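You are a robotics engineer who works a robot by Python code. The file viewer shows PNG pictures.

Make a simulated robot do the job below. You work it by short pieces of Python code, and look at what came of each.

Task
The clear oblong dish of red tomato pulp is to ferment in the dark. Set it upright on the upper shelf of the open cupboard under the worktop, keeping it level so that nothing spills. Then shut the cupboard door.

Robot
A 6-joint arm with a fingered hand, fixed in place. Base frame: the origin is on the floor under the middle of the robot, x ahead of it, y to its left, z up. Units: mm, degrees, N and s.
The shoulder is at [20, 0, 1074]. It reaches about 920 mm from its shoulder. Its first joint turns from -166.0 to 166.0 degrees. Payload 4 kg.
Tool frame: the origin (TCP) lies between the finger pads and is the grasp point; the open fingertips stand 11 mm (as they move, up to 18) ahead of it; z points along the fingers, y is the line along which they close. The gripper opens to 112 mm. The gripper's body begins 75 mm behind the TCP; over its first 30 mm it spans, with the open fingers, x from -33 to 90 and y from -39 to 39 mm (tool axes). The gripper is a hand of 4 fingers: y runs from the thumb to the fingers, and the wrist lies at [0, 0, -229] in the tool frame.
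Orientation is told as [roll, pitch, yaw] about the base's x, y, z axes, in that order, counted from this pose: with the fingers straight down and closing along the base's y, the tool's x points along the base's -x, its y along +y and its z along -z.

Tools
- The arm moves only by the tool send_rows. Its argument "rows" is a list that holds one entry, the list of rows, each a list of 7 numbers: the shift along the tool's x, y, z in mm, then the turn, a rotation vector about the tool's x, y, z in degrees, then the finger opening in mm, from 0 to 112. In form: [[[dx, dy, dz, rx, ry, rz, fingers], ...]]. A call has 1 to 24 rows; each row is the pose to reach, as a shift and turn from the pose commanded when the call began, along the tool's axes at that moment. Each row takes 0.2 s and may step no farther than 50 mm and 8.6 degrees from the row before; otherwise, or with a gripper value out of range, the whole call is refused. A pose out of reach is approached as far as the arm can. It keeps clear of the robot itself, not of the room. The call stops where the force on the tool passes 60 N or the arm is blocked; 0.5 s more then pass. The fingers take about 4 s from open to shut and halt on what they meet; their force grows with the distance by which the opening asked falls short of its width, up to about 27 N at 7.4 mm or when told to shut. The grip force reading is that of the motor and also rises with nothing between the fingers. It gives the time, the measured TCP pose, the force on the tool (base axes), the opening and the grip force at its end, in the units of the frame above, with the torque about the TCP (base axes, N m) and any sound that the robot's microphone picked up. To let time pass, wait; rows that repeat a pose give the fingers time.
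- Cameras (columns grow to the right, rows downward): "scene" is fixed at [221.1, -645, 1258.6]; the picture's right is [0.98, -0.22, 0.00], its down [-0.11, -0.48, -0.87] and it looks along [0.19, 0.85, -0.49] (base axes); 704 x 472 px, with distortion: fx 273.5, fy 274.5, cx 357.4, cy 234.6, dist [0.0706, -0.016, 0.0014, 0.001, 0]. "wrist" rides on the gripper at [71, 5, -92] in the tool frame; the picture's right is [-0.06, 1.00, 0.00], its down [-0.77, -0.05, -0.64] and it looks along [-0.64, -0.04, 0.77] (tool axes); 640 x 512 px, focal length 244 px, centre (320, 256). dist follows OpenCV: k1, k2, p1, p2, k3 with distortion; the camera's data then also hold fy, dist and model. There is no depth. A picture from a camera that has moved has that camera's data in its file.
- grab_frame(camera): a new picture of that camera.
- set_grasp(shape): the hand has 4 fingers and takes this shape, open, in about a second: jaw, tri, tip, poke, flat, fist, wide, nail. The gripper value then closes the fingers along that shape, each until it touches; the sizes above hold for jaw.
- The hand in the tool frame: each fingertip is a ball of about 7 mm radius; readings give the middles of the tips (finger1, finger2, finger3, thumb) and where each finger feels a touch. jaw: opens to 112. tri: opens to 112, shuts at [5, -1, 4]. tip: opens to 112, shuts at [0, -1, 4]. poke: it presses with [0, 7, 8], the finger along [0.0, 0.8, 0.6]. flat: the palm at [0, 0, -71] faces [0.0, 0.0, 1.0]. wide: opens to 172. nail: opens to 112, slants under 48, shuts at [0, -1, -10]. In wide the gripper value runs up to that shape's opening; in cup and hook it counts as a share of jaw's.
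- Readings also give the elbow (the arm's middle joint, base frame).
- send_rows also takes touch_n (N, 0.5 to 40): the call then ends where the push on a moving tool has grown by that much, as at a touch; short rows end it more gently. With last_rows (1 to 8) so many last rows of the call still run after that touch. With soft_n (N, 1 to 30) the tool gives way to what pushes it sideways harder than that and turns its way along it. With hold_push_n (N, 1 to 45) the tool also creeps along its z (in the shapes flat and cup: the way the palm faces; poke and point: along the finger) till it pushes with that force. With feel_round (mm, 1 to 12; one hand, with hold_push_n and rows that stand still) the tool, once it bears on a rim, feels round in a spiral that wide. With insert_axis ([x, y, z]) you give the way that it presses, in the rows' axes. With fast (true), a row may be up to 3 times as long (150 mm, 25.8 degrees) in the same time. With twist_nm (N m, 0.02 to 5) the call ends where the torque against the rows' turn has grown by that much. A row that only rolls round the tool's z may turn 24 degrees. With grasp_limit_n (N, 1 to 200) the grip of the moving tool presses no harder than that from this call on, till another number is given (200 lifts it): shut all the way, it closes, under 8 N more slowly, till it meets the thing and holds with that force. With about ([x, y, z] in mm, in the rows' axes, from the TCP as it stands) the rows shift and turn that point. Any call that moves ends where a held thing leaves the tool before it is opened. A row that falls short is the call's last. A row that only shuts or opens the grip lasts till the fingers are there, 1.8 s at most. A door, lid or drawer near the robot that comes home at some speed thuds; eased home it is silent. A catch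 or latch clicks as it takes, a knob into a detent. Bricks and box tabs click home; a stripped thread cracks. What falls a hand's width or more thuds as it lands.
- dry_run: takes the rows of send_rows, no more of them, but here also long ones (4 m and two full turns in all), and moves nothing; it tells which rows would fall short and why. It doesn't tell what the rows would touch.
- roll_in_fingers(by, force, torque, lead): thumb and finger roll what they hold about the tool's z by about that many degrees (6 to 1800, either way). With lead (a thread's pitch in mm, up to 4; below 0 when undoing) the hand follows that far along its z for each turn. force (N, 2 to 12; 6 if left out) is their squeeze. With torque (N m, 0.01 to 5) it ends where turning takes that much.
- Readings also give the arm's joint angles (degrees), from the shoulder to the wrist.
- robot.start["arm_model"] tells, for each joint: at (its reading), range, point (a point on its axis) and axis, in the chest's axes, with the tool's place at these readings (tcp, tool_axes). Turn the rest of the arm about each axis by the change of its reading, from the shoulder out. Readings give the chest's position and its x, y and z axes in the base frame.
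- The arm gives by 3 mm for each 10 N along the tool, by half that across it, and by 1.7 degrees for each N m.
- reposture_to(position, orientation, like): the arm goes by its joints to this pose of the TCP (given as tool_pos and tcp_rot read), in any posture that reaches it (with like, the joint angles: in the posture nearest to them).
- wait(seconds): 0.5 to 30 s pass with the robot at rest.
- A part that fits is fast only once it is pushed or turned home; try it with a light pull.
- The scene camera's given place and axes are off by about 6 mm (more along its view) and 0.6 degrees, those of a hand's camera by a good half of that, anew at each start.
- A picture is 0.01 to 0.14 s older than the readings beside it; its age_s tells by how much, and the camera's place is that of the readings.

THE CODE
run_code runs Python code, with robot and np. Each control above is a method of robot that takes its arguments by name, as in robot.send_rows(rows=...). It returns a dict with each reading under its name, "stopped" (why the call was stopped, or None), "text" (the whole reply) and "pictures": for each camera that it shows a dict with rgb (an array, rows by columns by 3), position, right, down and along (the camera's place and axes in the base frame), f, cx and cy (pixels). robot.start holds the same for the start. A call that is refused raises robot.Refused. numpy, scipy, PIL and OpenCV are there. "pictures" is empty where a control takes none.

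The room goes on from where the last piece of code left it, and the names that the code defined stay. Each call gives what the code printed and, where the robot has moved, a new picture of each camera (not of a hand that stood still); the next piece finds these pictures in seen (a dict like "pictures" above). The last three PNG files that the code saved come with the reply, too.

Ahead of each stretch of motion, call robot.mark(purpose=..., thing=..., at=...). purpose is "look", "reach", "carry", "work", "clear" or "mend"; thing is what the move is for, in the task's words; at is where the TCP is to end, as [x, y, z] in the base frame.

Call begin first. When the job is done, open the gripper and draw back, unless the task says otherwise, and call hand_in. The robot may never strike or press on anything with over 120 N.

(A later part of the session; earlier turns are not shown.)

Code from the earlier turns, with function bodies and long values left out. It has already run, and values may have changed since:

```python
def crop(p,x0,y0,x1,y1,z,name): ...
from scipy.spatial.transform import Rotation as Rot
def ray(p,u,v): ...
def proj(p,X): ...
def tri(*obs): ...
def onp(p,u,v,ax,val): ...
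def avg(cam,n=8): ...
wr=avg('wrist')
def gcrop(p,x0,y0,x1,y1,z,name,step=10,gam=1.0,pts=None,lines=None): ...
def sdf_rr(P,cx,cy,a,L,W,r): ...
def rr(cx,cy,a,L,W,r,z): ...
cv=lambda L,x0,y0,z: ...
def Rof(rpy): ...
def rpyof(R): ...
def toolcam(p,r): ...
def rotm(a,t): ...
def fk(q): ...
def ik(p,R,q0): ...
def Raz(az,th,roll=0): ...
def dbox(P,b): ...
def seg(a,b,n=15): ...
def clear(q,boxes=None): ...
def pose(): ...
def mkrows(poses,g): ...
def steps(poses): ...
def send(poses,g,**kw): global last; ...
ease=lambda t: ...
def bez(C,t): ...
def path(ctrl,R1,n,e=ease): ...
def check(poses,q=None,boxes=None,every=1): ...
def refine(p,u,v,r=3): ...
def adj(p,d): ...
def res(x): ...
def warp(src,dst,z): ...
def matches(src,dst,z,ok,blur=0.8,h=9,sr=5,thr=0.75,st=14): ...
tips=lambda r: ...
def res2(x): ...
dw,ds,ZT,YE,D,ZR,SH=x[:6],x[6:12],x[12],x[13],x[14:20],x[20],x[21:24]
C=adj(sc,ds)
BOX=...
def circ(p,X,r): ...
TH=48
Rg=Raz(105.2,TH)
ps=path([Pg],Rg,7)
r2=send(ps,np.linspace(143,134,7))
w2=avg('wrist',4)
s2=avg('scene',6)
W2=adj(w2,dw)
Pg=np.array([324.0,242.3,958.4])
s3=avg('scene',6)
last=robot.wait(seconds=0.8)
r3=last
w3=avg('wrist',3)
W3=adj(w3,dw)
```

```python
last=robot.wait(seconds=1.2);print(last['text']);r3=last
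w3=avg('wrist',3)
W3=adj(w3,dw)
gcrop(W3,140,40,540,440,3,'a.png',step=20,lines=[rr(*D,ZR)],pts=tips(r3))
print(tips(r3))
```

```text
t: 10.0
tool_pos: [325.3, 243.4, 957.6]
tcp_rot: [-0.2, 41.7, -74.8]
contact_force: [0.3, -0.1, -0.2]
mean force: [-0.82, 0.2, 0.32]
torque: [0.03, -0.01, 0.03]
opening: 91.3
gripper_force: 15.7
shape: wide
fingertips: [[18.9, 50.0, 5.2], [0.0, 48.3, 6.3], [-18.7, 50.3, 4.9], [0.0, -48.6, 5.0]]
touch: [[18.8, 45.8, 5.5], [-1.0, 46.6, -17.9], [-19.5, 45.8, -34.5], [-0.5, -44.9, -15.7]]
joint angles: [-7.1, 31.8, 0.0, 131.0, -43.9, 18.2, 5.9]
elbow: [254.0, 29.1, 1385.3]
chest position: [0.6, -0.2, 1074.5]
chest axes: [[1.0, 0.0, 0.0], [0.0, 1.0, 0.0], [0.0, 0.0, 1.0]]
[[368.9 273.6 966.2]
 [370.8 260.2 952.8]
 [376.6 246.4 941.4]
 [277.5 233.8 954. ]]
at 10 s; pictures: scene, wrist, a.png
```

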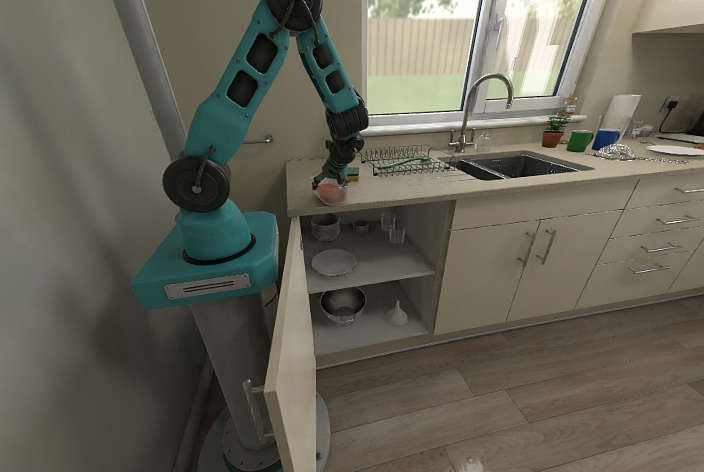

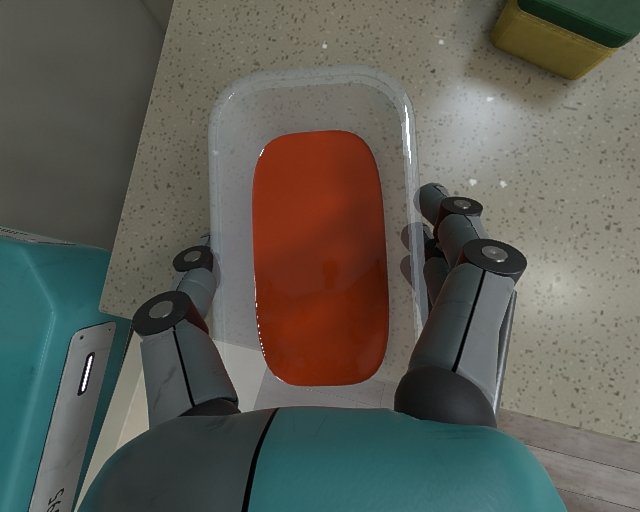

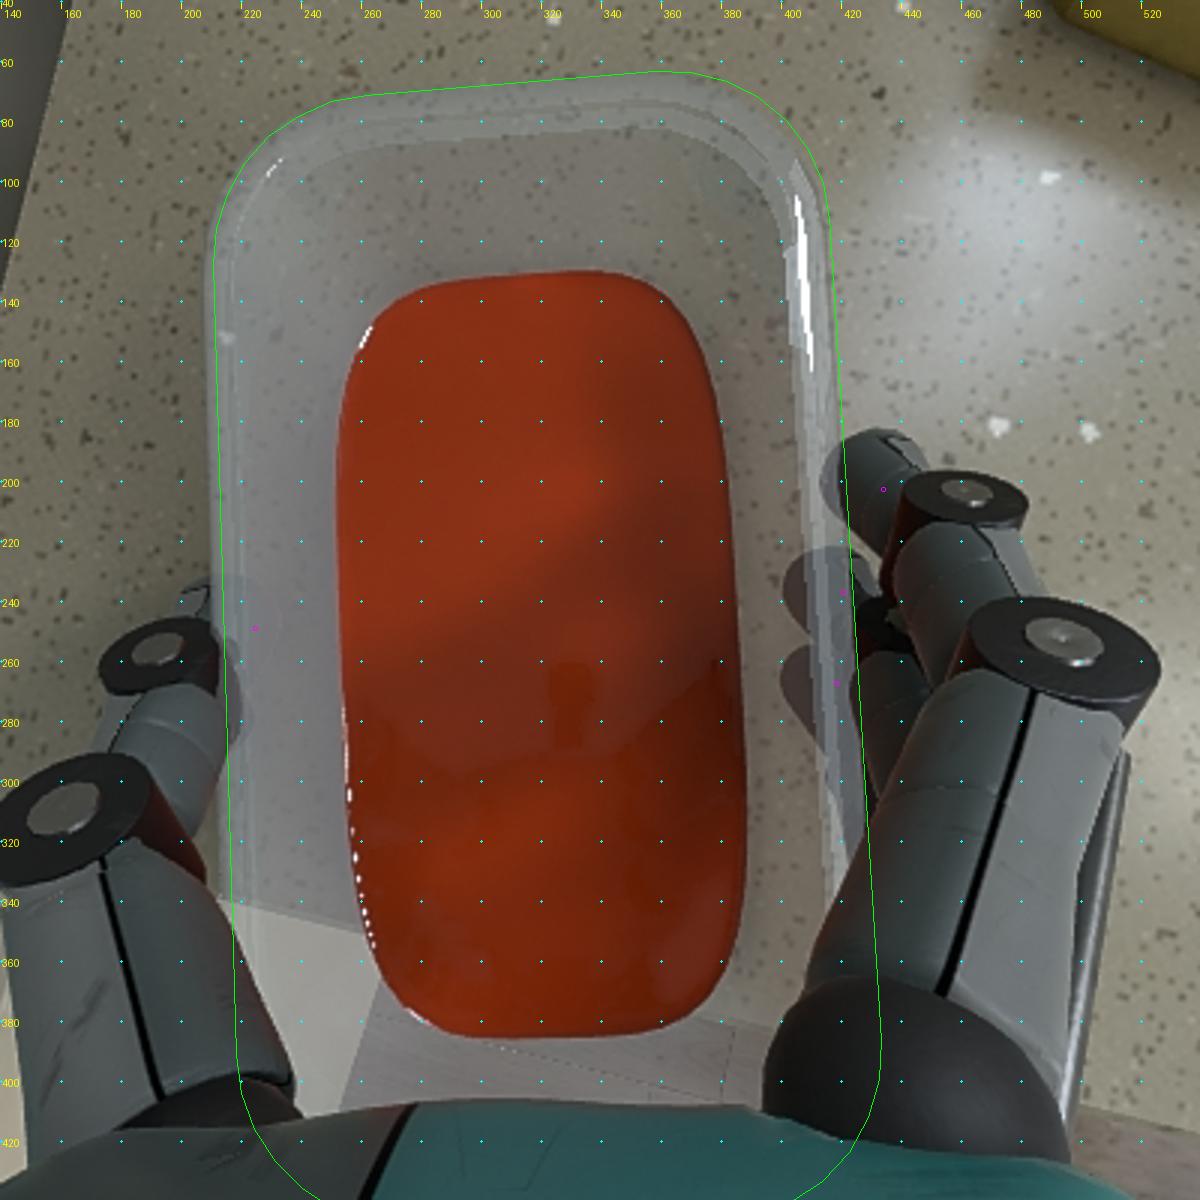

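```python
Pgr,Rgr=pose()
Pset=np.array([543,330,578.])
robot.mark(purpose="carry",thing="clear oblong dish of red tomato pulp",at=Pset.tolist())
ps=path([Pgr+[0,0,22],Pgr+[6,-10,28]],Rgr,5)
r4=send(ps,0)
w4=avg('wrist',3);s4=avg('scene',6)
def held(r,Z):
    p,R=np.array(r['tool_pos']),Rof(r['tcp_rot']);return (Z-Pgr)@Rgr@R.T+p
RIM=rr(*D,ZR);BASE=rr(*D[:3],D[3]-26,D[4]-26,18,ZT)
gcrop(adj(w4,dw),140,40,540,440,3,'a.png',step=20,lines=[held(r4,RIM)])
gcrop(adj(s4,ds),295,150,370,220,12,'b.png',gam=0.7,lines=[held(r4,RIM),held(r4,BASE)])
```

```text
t: 11.3
tool_pos: [330.7, 232.9, 986.0]
tcp_rot: [-0.3, 41.8, -74.9]
contact_force: [0.0, -0.1, -3.0]
torque: [0.03, 0.01, 0.01]
opening: 88.3
gripper_force: 15.7
shape: wide
fingertips: [[18.9, 50.0, 5.2], [0.0, 48.3, 6.3], [-19.5, 49.5, 4.8], [-0.1, -49.3, 4.1]]
touch: [[19.2, 45.3, 4.8], [-1.4, 45.7, -17.4], [-19.8, 46.2, -34.8], [0.3, -44.4, -16.6]]
joint angles: [-5.0, 28.2, 0.0, 129.3, -45.6, 23.4, 8.5]
elbow: [235.0, 17.9, 1397.8]
joints allow a turn about the tool's z of: [160.0, -180.0]
chest position: [0.6, -0.2, 1074.5]
chest axes: [[1.0, 0.0, 0.0], [0.0, 1.0, 0.0], [0.0, 0.0, 1.0]]
at 11 s; pictures: scene, wrist, a.png, b.png
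```

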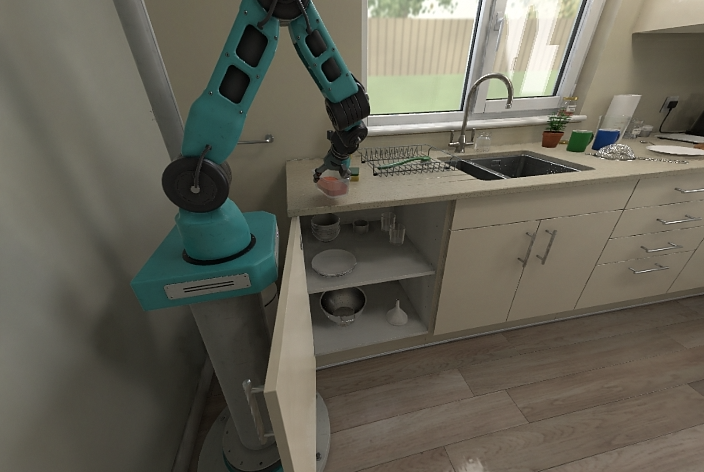

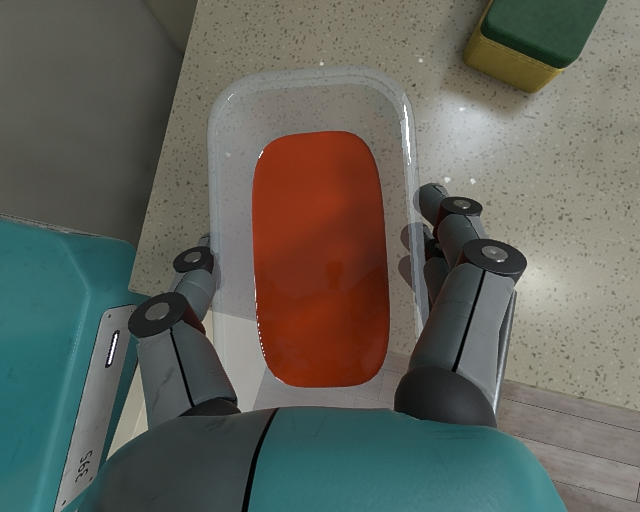

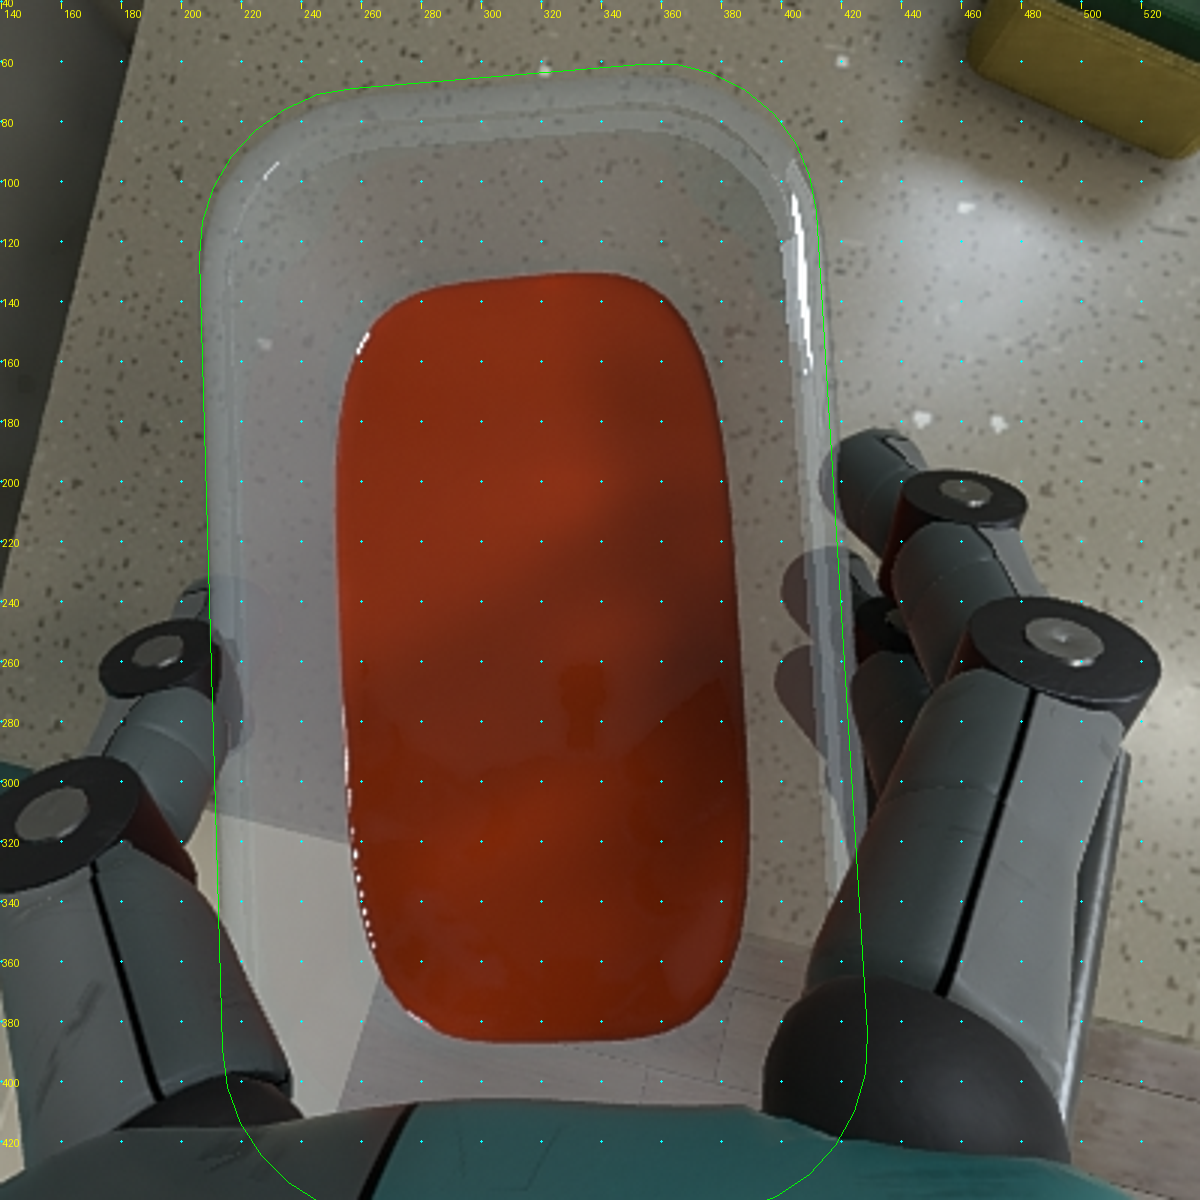

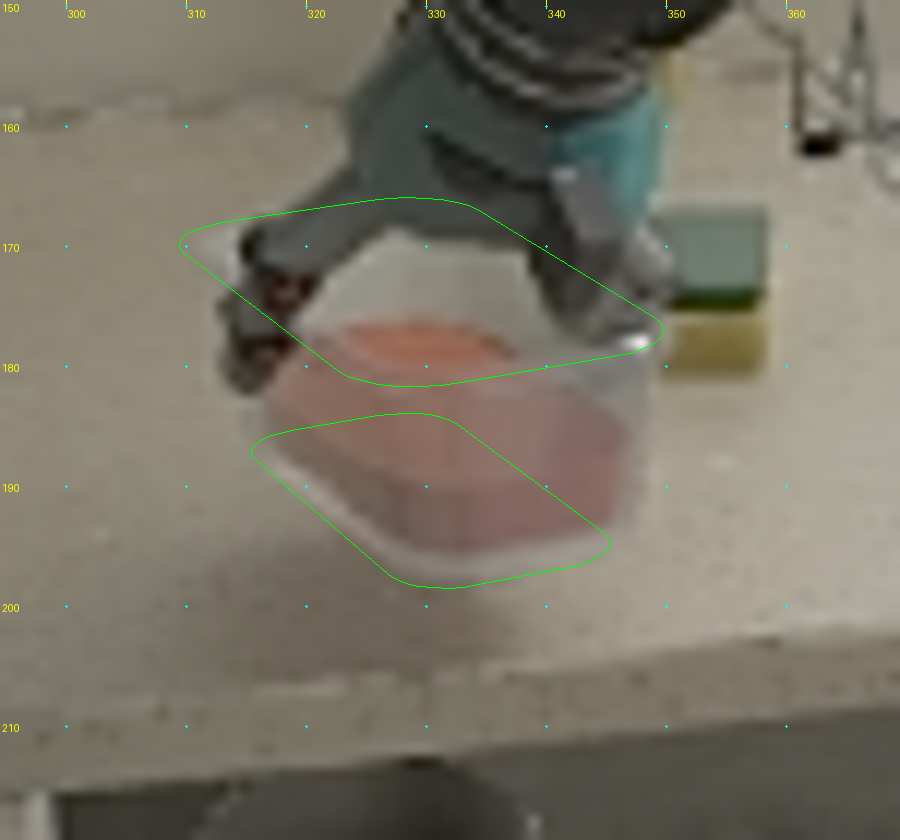

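```python
Rz=lambda a:Rot.from_euler('z',a,degrees=True).as_matrix()
Rset=Rz(92-105.2)@Rgr
ps=path([[385,70,1015],[450,-60,990],[510,-30,640],[535,150,622]],Rset,24)
print(steps(ps));check(ps,every=3)
P=np.array([pose()[0]]*2+[p for p,R in ps]+[ps[-1][0]]);print('acc',np.abs(np.diff(P,2,axis=0)).max(0)/0.04)
for p,R in ps:
    Z=(np.r_[RIM,BASE]-Pgr)@Rgr@R.T+p
    print(p,min((round(float(dbox(Z,b).min())),n) for n,b in BOX.items()))
print(robot.dry_run(rows=[mkrows(ps,0)])['text'])
```

```text
(np.float64(41.71389407331944), np.float64(0.8210435704217698))
0 [331.8 229.6 986.6] [ -4.4  28.1   0.  129.3 -45.7  23.9   8.1] 0.0 {'upper': (228, 'door'), 'fore': (330, 'top'), 'w': (262, 'top'), 'hand': (131, 'top'), 'cam': (200, 'top')}
3 [347.1 185.9 992.4] [  2.8  27.9   0.  127.9 -46.8  29.2   4.9] 0.0 {'upper': (228, 'door'), 'fore': (355, 'top'), 'w': (285, 'top'), 'hand': (142, 'top'), 'cam': (206, 'top')}
6 [377.5 111.5 988.4] [ 13.9  30.9   0.  122.5 -48.2  37.    0.2] 0.0 {'upper': (228, 'door'), 'fore': (359, 'door'), 'w': (324, 'top'), 'hand': (172, 'top'), 'cam': (214, 'top')}
9 [417.9  40.  944.7] [ 22.   40.3   0.  113.4 -47.7  40.6  -4.7] 0.0 {'upper': (228, 'door'), 'fore': (336, 'door'), 'w': (327, 'door'), 'hand': (202, 'top'), 'cam': (212, 'top')}
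12 [460.5   5.6 848.8] [ 24.   55.5   0.  102.4 -45.3  37.5  -8.2] 0.0 {'upper': (228, 'door'), 'fore': (293, 'door'), 'w': (293, 'door'), 'hand': (216, 'top'), 'cam': (187, 'top')}
15 [497.   23.9 733. ] [ 20.6  72.3   0.   89.3 -44.1  31.1  -6.8] 0.0 {'upper': (214, 'door'), 'fore': (267, 'door'), 'w': (272, 'door'), 'hand': (220, 'top'), 'cam': (161, 'top')}
18 [521.3  80.6 651.6] [ 14.   84.3   0.   77.5 -44.5  25.2  -0.3] 0.0 {'upper': (191, 'door'), 'fore': (251, 'door'), 'w': (252, 'top'), 'hand': (224, 'top'), 'cam': (150, 'top')}
21 [533.  136.2 624.2] [  7.7  88.7   0.   72.1 -44.5  21.    6. ] 0.0 {'upper': (176, 'door'), 'fore': (234, 'top'), 'w': (209, 'top'), 'hand': (201, 'top'), 'cam': (141, 'rail')}
23 [535. 150. 622.] [  6.2  89.1   0.   71.4 -44.5  20.    7.5] 0.0 {'upper': (175, 'door'), 'fore': (222, 'top'), 'w': (198, 'top'), 'hand': (192, 'top'), 'cam': (135, 'rail')}
acc [ 52.4 164.3 163.8]
[331.8 229.6 986.6] (28, 'top')
[335.  220.2 988.1] (30, 'top')
[340.1 205.3 990.3] (32, 'top')
[347.1 185.9 992.4] (34, 'top')
[355.8 163.  993.6] (36, 'top')
[366.  137.8 992.6] (35, 'top')
[377.5 111.5 988.4] (30, 'top')
[390.2  85.5 979.6] (29, 'top')
[403.7  61.2 965.2] (44, 'top')
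[417.9  40.  944.7] (64, 'top')
[432.3  23.1 917.9] (70, 'top')
[446.6  11.4 885.5] (79, 'top')
[460.5   5.6 848.8] (88, 'top')
[473.8   5.9 809.6] (106, 'top')
[486.   12.2 770.3] (130, 'top')
[497.   23.9 733. ] (156, 'top')
[506.6  40.1 699.8] (174, 'rail')
[514.7  59.5 672.4] (141, 'shelf')
[521.3  80.6 651.6] (111, 'shelf')
[526.5 101.6 637.2] (86, 'shelf')
[530.3 120.7 628.6] (67, 'shelf')
[533.  136.2 624.2] (54, 'shelf')
[534.5 146.4 622.4] (48, 'shelf')
[535. 150. 622.] (47, 'shelf')
every row is in reach
fingertips at the last pose, as now bent (base frame): [[587.0, 171.0, 632.0], [585.0, 157.0, 619.0], [587.0, 142.0, 607.0], [488.0, 152.0, 620.0]]
at 11 s; pictures: scene, wrist
```

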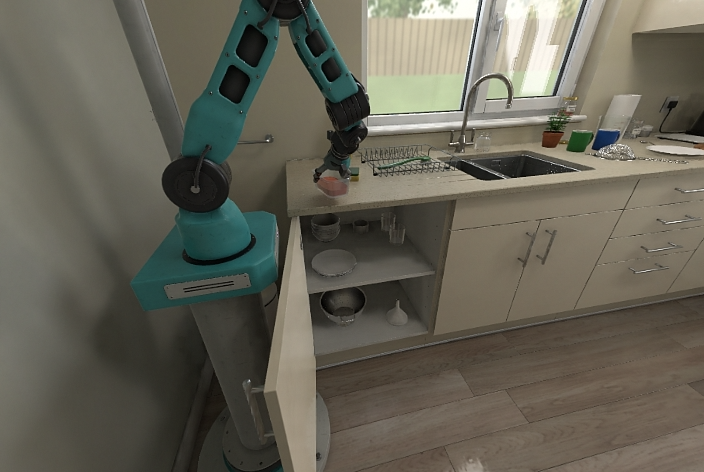

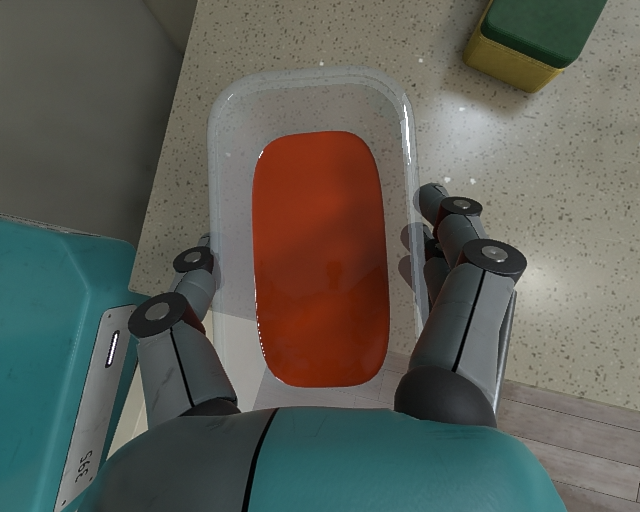

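```python
r5=send(ps,0)
w5=avg('wrist',4);s5=avg('scene',6)
W5=adj(w5,dw)
tgt=rr(543,330,92,161,89,23,530)
gcrop(W5,0,0,640,440,2,'a.png',step=40,gam=0.7,lines=[held(r5,RIM),[[300,231,530],[765,231,530],[765,500,530]],tgt])
gcrop(adj(s5,ds),170,110,480,350,4,'b.png',step=20,gam=0.7,lines=[fk(r5['joint angles'])[2]])
```

```text
t: 16.4
tool_pos: [537.2, 151.7, 623.0]
tcp_rot: [0.1, 41.7, -87.4]
contact_force: [0.7, -0.3, -1.6]
torque: [0.02, -0.01, 0.0]
opening: 88.3
gripper_force: 16.0
shape: wide
fingertips: [[18.6, 49.9, 5.6], [-0.2, 46.8, 6.5], [-18.9, 49.7, 5.0], [-0.1, -49.3, 4.1]]
touch: [[18.6, 44.5, 6.0], [-1.4, 46.1, -18.0], [-20.0, 45.8, -34.9], [0.2, -45.0, -16.3]]
joint angles: [6.0, 89.1, 0.0, 70.5, -44.6, 20.4, 7.8]
elbow: [406.2, -38.3, 1044.4]
joints allow a turn about the tool's z of: [160.0, -180.0]
chest position: [0.6, -0.2, 1074.5]
chest axes: [[1.0, 0.0, 0.0], [0.0, 1.0, 0.0], [0.0, 0.0, 1.0]]
at 16 s; pictures: scene, wrist, a.png, b.png
```

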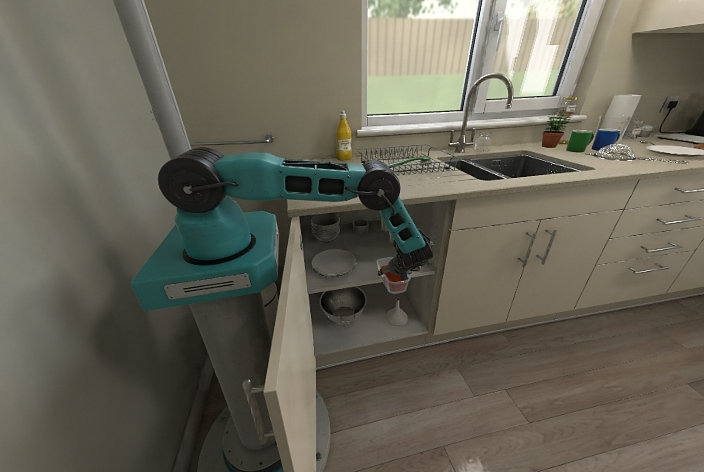

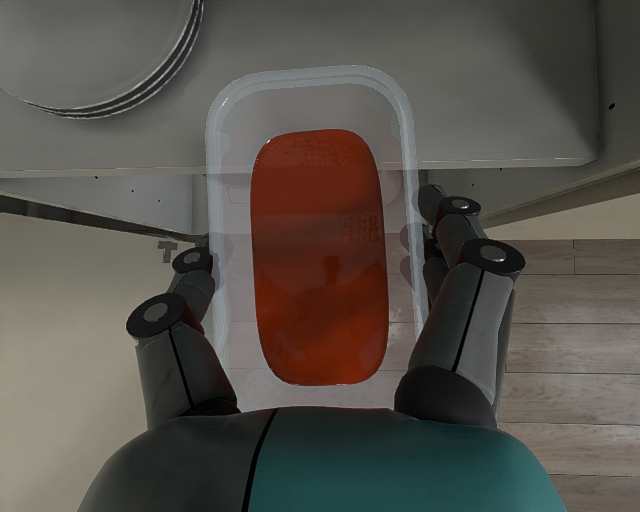

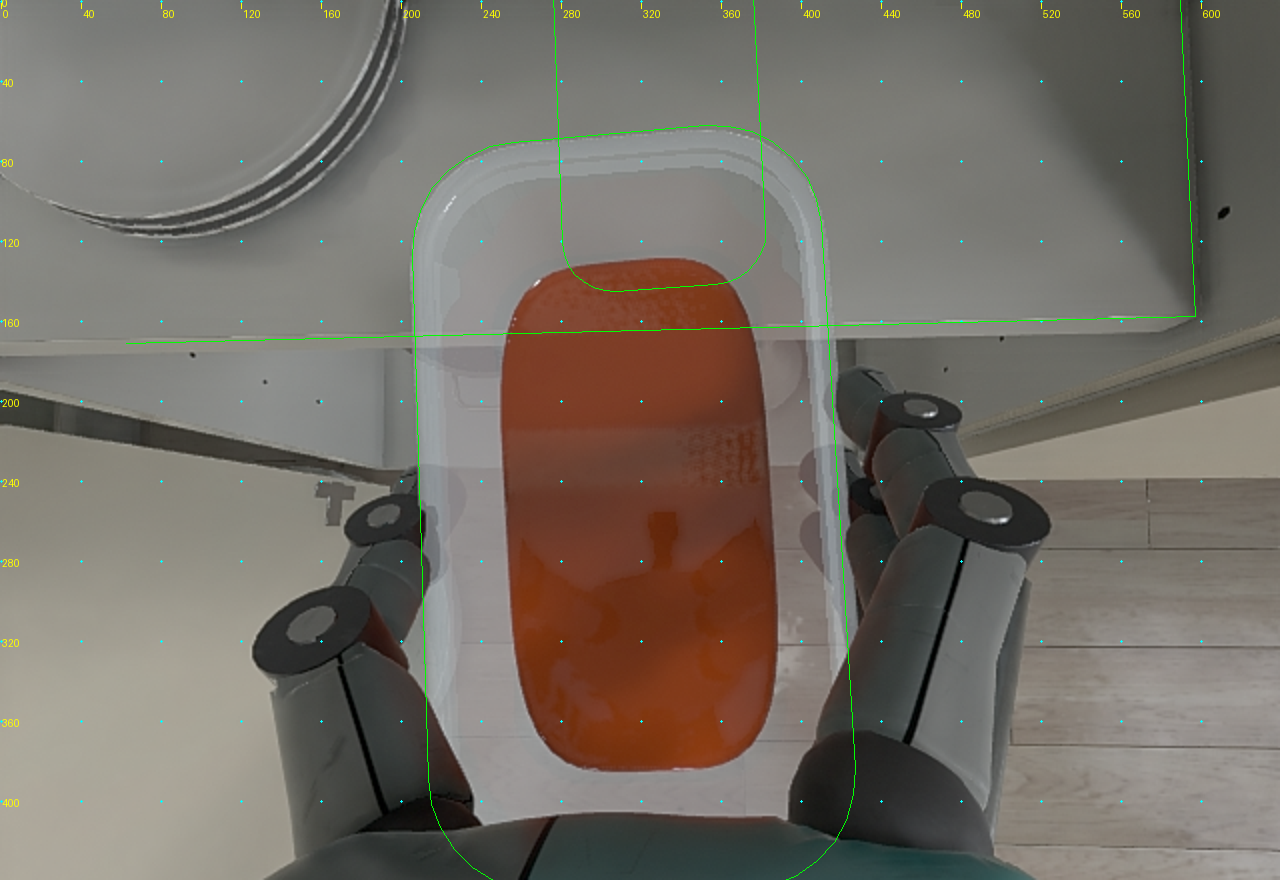

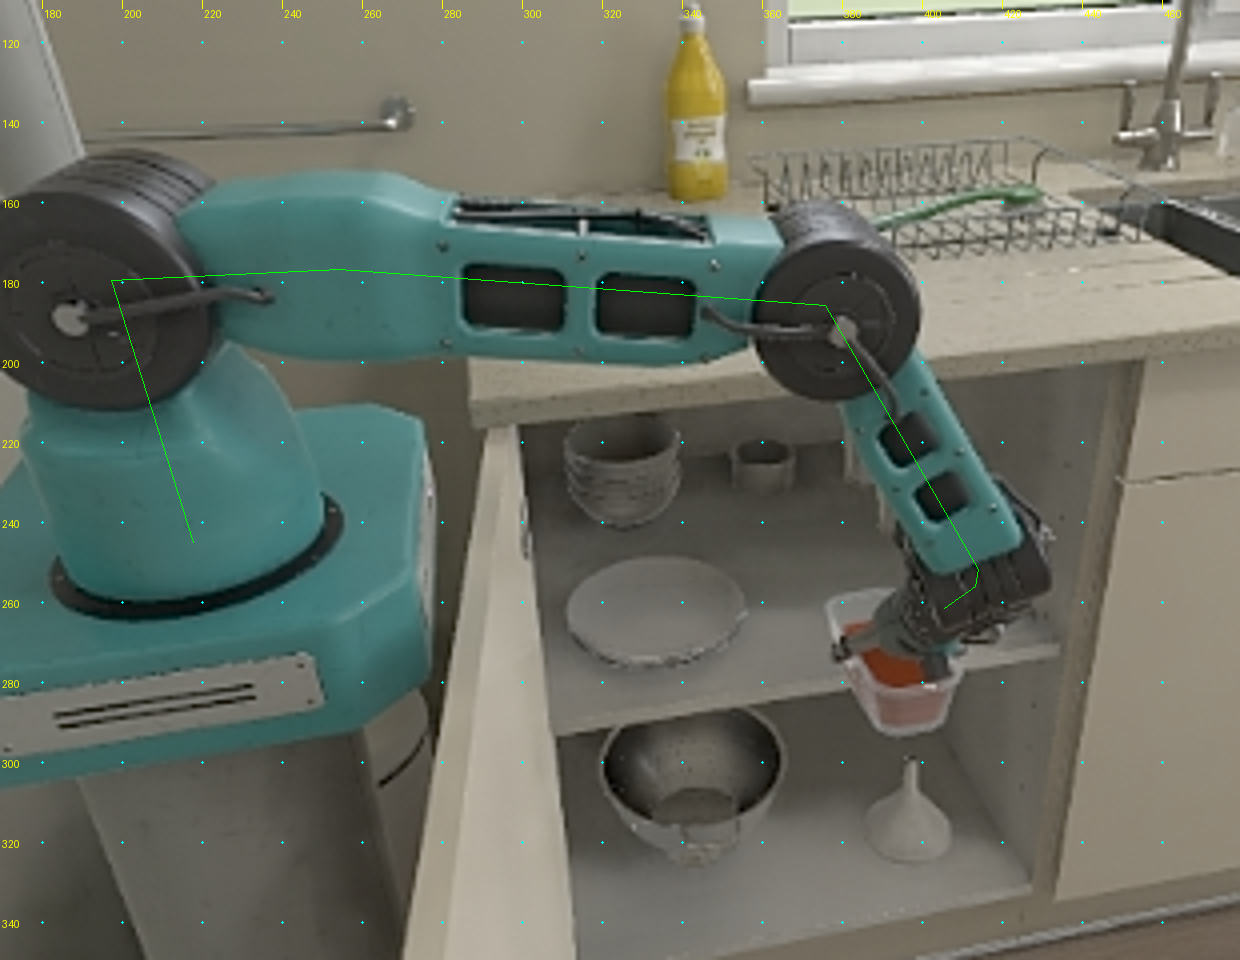

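```python
print('plate right',onp(W5,197,0,2,556),onp(W5,203,10,2,545))
Pset=np.array([546,329,577.])
robot.mark(purpose="carry",thing="clear oblong dish of red tomato pulp",at=Pset.tolist())
ps=path([[541,240,606],[545,318,603],[545,328,588]],Rset,12)
print(steps(ps));check(ps,every=2)
d=robot.dry_run(rows=[mkrows(ps,0)])['text'];print(d)
if 'every row is in reach' in d:
    r6=send(ps,0)
    w6=avg('wrist',4);s6=avg('scene',6)
    W6=adj(w6,dw)
    gcrop(W6,0,0,640,512,2,'a.png',step=40,gam=0.7,lines=[held(r6,RIM),[[300,231,530],[765,231,530],[765,500,530]]])
    gcrop(adj(s6,ds),280,150,480,320,5,'b.png',step=20,gam=0.7)
```

```text
plate right [438.5 356.4 556. ] [437.5 360.  545. ]
(np.float64(26.89972128976271), np.float64(0.05682156919087261))
0 [537.4 156.9 622. ] [  5.4  89.3   0.   70.4 -44.6  20.1   8.1] 0.0 {'upper': (174, 'door'), 'fore': (216, 'top'), 'w': (191, 'top'), 'hand': (187, 'top'), 'cam': (132, 'rail')}
2 [539.  192.1 616. ] [  1.5  90.5   0.   68.4 -44.3  18.2  11.6] 0.0 {'upper': (170, 'door'), 'fore': (185, 'top'), 'w': (165, 'top'), 'hand': (165, 'top'), 'cam': (125, 'rail')}
4 [541.3 243.9 608.4] [ -4.1  92.4   0.   64.1 -43.8  16.2  17.4] 0.0 {'upper': (162, 'door'), 'fore': (138, 'top'), 'w': (133, 'top'), 'hand': (134, 'top'), 'cam': (129, 'rail')}
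6 [543.5 290.9 601.2] [ -9.1  94.8   0.   58.2 -43.3  15.6  23.4] 0.0 {'upper': (146, 'top'), 'fore': (97, 'top'), 'w': (107, 'top'), 'hand': (115, 'rail'), 'cam': (136, 'rail')}
8 [544.7 318.6 594.3] [-12.   97.1   0.   52.9 -43.   16.   27.5] 0.0 {'upper': (122, 'top'), 'fore': (75, 'top'), 'w': (96, 'top'), 'hand': (106, 'rail'), 'cam': (143, 'rail')}
10 [545.  327.3 588.9] [-12.9  98.5   0.   50.2 -43.   16.5  29. ] 0.0 {'upper': (112, 'top'), 'fore': (69, 'top'), 'w': (95, 'top'), 'hand': (108, 'rail'), 'cam': (149, 'rail')}
11 [545. 328. 588.] [-12.9  98.7   0.   49.9 -43.   16.5  29.2] 0.0 {'upper': (111, 'top'), 'fore': (68, 'top'), 'w': (96, 'top'), 'hand': (109, 'rail'), 'cam': (149, 'rail')}
every row is in reach
fingertips at the last pose, as now bent (base frame): [[596.0, 347.0, 596.0], [593.0, 333.0, 584.0], [596.0, 318.0, 572.0], [497.0, 329.0, 585.0]]
t: 19.0
tool_pos: [547.3, 327.2, 587.3]
tcp_rot: [0.0, 41.6, -88.2]
contact_force: [0.0, 0.0, -2.6]
torque: [0.03, 0.0, 0.01]
opening: 88.7
gripper_force: 15.9
shape: wide
fingertips: [[18.9, 49.5, 6.3], [-0.2, 46.8, 6.5], [-18.9, 49.7, 5.0], [-0.5, -50.6, 5.2]]
touch: [[18.6, 45.2, 5.3], [-0.7, 45.2, -16.6], [-19.8, 46.2, -35.2], [0.5, -44.2, -16.1]]
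joint angles: [-12.9, 98.7, 0.0, 49.8, -42.9, 16.4, 29.3]
elbow: [388.5, 85.6, 976.9]
joints allow a turn about the tool's z of: [140.0, -200.0]
chest position: [0.6, -0.2, 1074.5]
chest axes: [[1.0, 0.0, 0.0], [0.0, 1.0, 0.0], [0.0, 0.0, 1.0]]
at 19 s; pictures: scene, wrist, a.png, b.png
```

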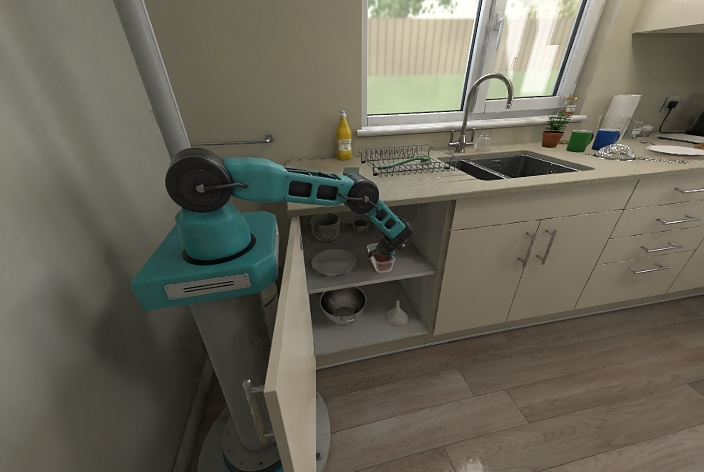

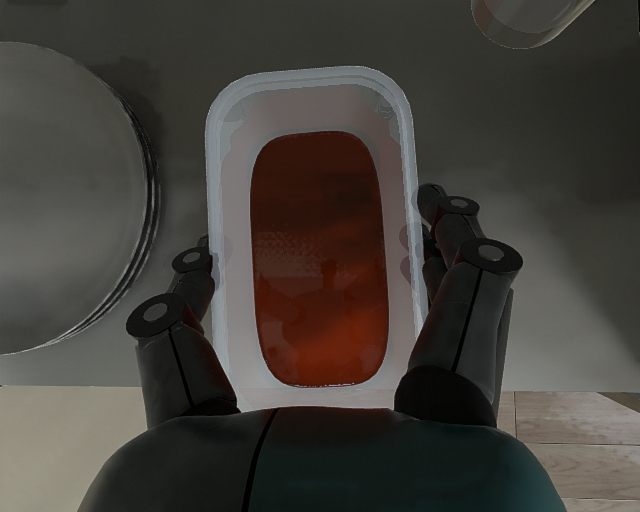

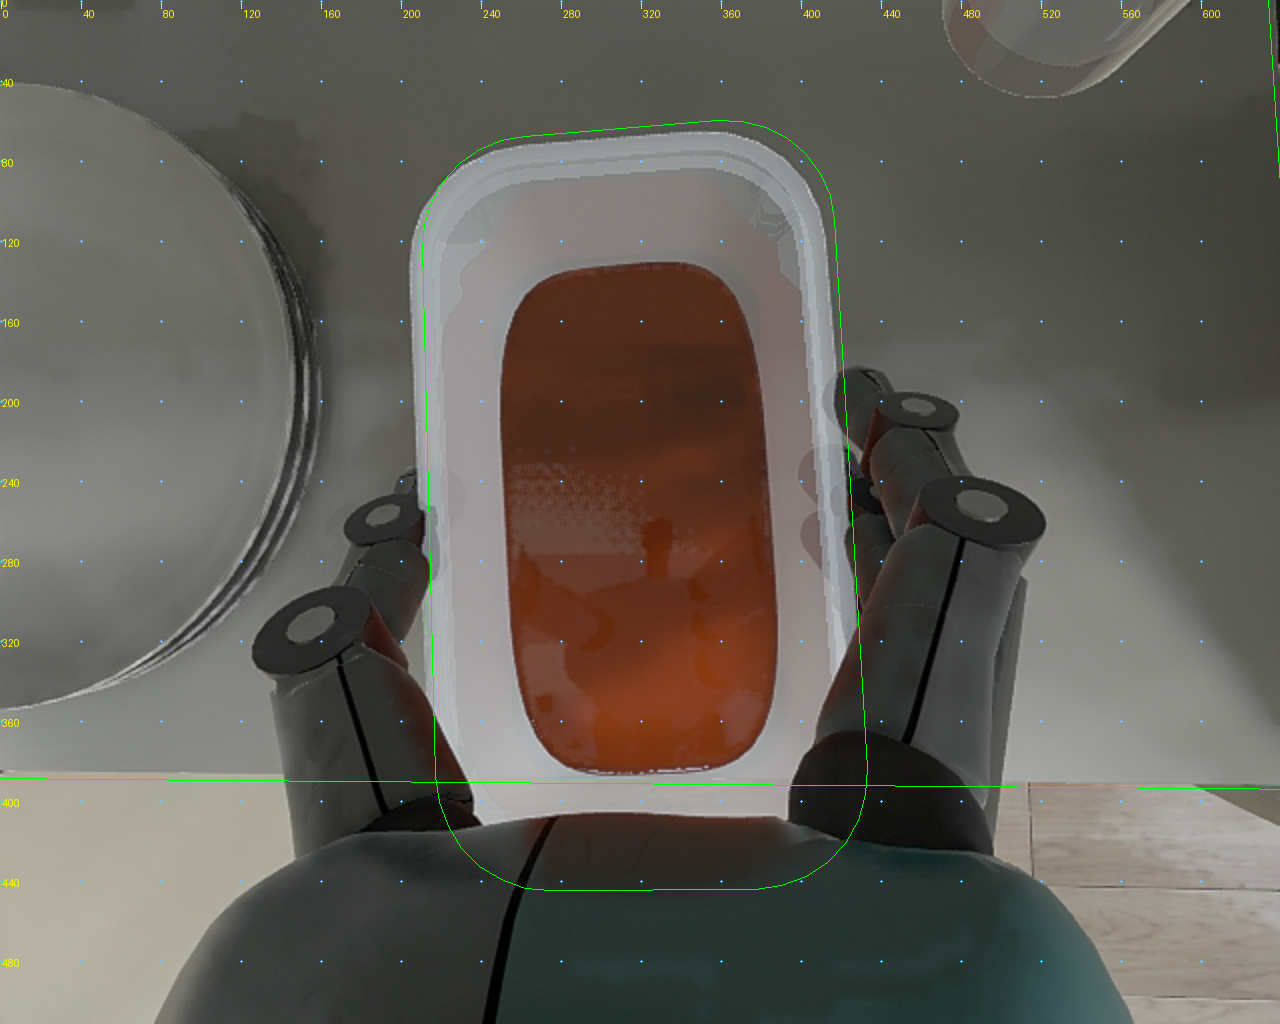

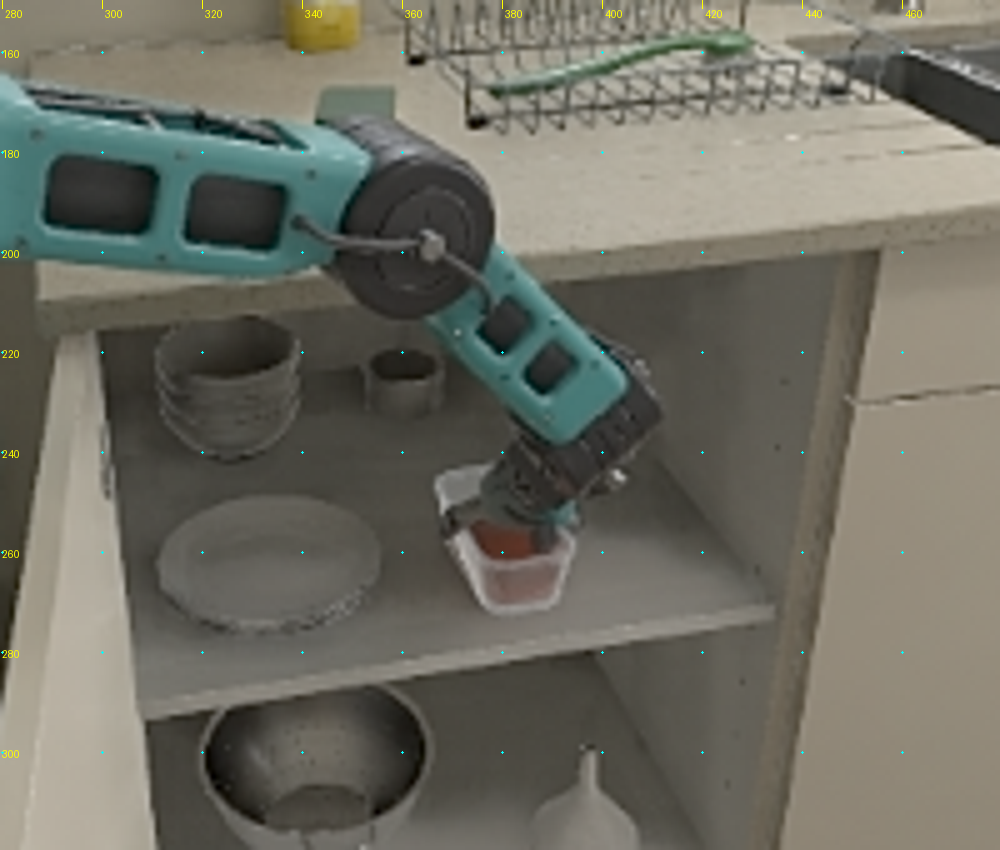

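```python
p0,Rc=pose()
ps=[(p0+[0,min(1.5*k,4),-2.0*k],Rc) for k in range(1,10)]
r7=send(ps,0,touch_n=3)
```

```text
t: 21.4
tool_pos: [545.9, 331.4, 574.6]
tcp_rot: [0.2, 41.7, -88.0]
contact_force: [0.5, -0.9, -1.4]
torque: [-0.01, -0.13, 0.01]
opening: 90.0
gripper_force: 16.0
shape: wide
fingertips: [[18.9, 49.5, 6.3], [-0.2, 46.8, 6.5], [-19.0, 50.9, 4.7], [-0.5, -50.6, 5.2]]
touch: [[19.4, 45.8, 5.8], [0.0, 44.5, -17.3], [-19.5, 46.0, -35.4], [0.6, -45.5, -16.2]]
joint angles: [-13.2, 101.5, 0.0, 45.2, -43.0, 17.3, 30.6]
elbow: [382.6, 86.1, 959.1]
joints allow a turn about the tool's z of: [140.0, -200.0]
chest position: [0.6, -0.2, 1074.5]
chest axes: [[1.0, 0.0, 0.0], [0.0, 1.0, 0.0], [0.0, 0.0, 1.0]]
stopped in row 9: the force on the tool changed by as much as was asked; the commanded pose now lies on the row's line, as far along as the tool got
at 21 s; pictures: scene, wrist
```

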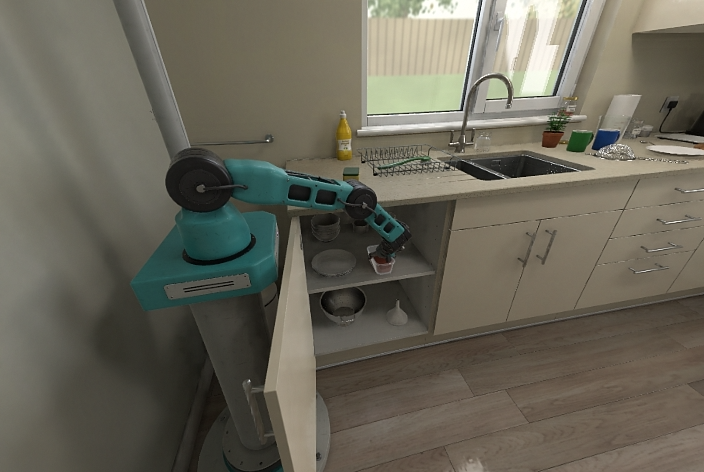

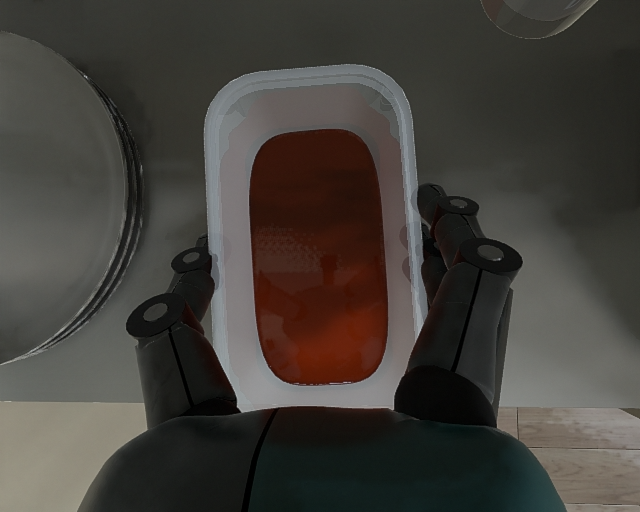

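```python
p0,Rc=pose()
robot.mark(purpose="clear",thing="clear oblong dish of red tomato pulp",at=[520,110,690])
last=robot.send_rows(rows=[[[0,0,0,0,0,0,130]]]);print(last['text']);r8=last
print('pedestal',[onp(C,u,v,2,908) for u,v in [(132,282),(253,263.5),(272,254),(275,216),(262,211)]])
print('wall',[onp(C,u,v,2,0) for u,v in [(186,470),(214,365)]])
for xx in (110,118): print('handle',[onp(C,u,v,0,xx) for u,v in [(246.5,382),(263,441)]])
print('next door',tri((C,433.7,334.3),(adj(wr,dw),359.6,178.5)),[onp(C,u,v,1,192) for u,v in [(433.7,334.3),(450.5,229.5),(455.5,200)]])
print('door inner bottom',[onp(adj(wr,dw),u,v,2,165) for u,v in [(235,0.5),(300,2.5),(365,4.5)]])
```

```text
t: 23.1
tool_pos: [545.5, 331.6, 574.1]
tcp_rot: [0.1, 41.7, -88.1]
contact_force: [-0.6, 0.7, 1.0]
mean force: [0.11, -0.08, -0.22]
torque: [0.0, -0.03, 0.03]
opening: 128.9
gripper_force: 0.1
shape: wide
fingertips: [[19.1, 72.3, -1.3], [0.1, 71.8, -0.9], [-18.5, 73.9, -2.5], [1.0, -73.2, -1.8]]
joint angles: [-13.3, 101.7, 0.0, 44.9, -43.1, 17.5, 30.8]
elbow: [382.6, 85.9, 955.0]
joints allow a turn about the tool's z of: [140.0, -200.0]
chest position: [0.6, -0.2, 1074.5]
chest axes: [[1.0, 0.0, 0.0], [0.0, 1.0, 0.0], [0.0, 0.0, 1.0]]
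pedestal [array([-113.8, -105.8,  908. ]), array([110.2, -98.4, 908. ]), array([149.3, -69.1, 908. ]), array([149.8, 141.3, 908. ]), array([109.8, 187.6, 908. ])]
wall [array([-284.1,  -13.5,    0. ]), array([-283.1,  412.2,    0. ])]
handle [array([ 110. , -326.3,  832.3]), array([ 110. , -331.3,  663.6])]
handle [array([ 118. , -347.9,  862.1]), array([ 118. , -352.5,  705. ])]
next door (array([793.8, 198.6, 165.1]), [2.1, 2.1]) [array([791.5, 192. , 174. ]), array([783. , 192. , 754.2]), array([780.9, 192. , 876.1])]
door inner bottom [array([ 175.4, -222.5,  165. ]), array([193.6, -14.7, 165. ]), array([212. , 194.6, 165. ])]
at 23 s; pictures: scene, wrist
```

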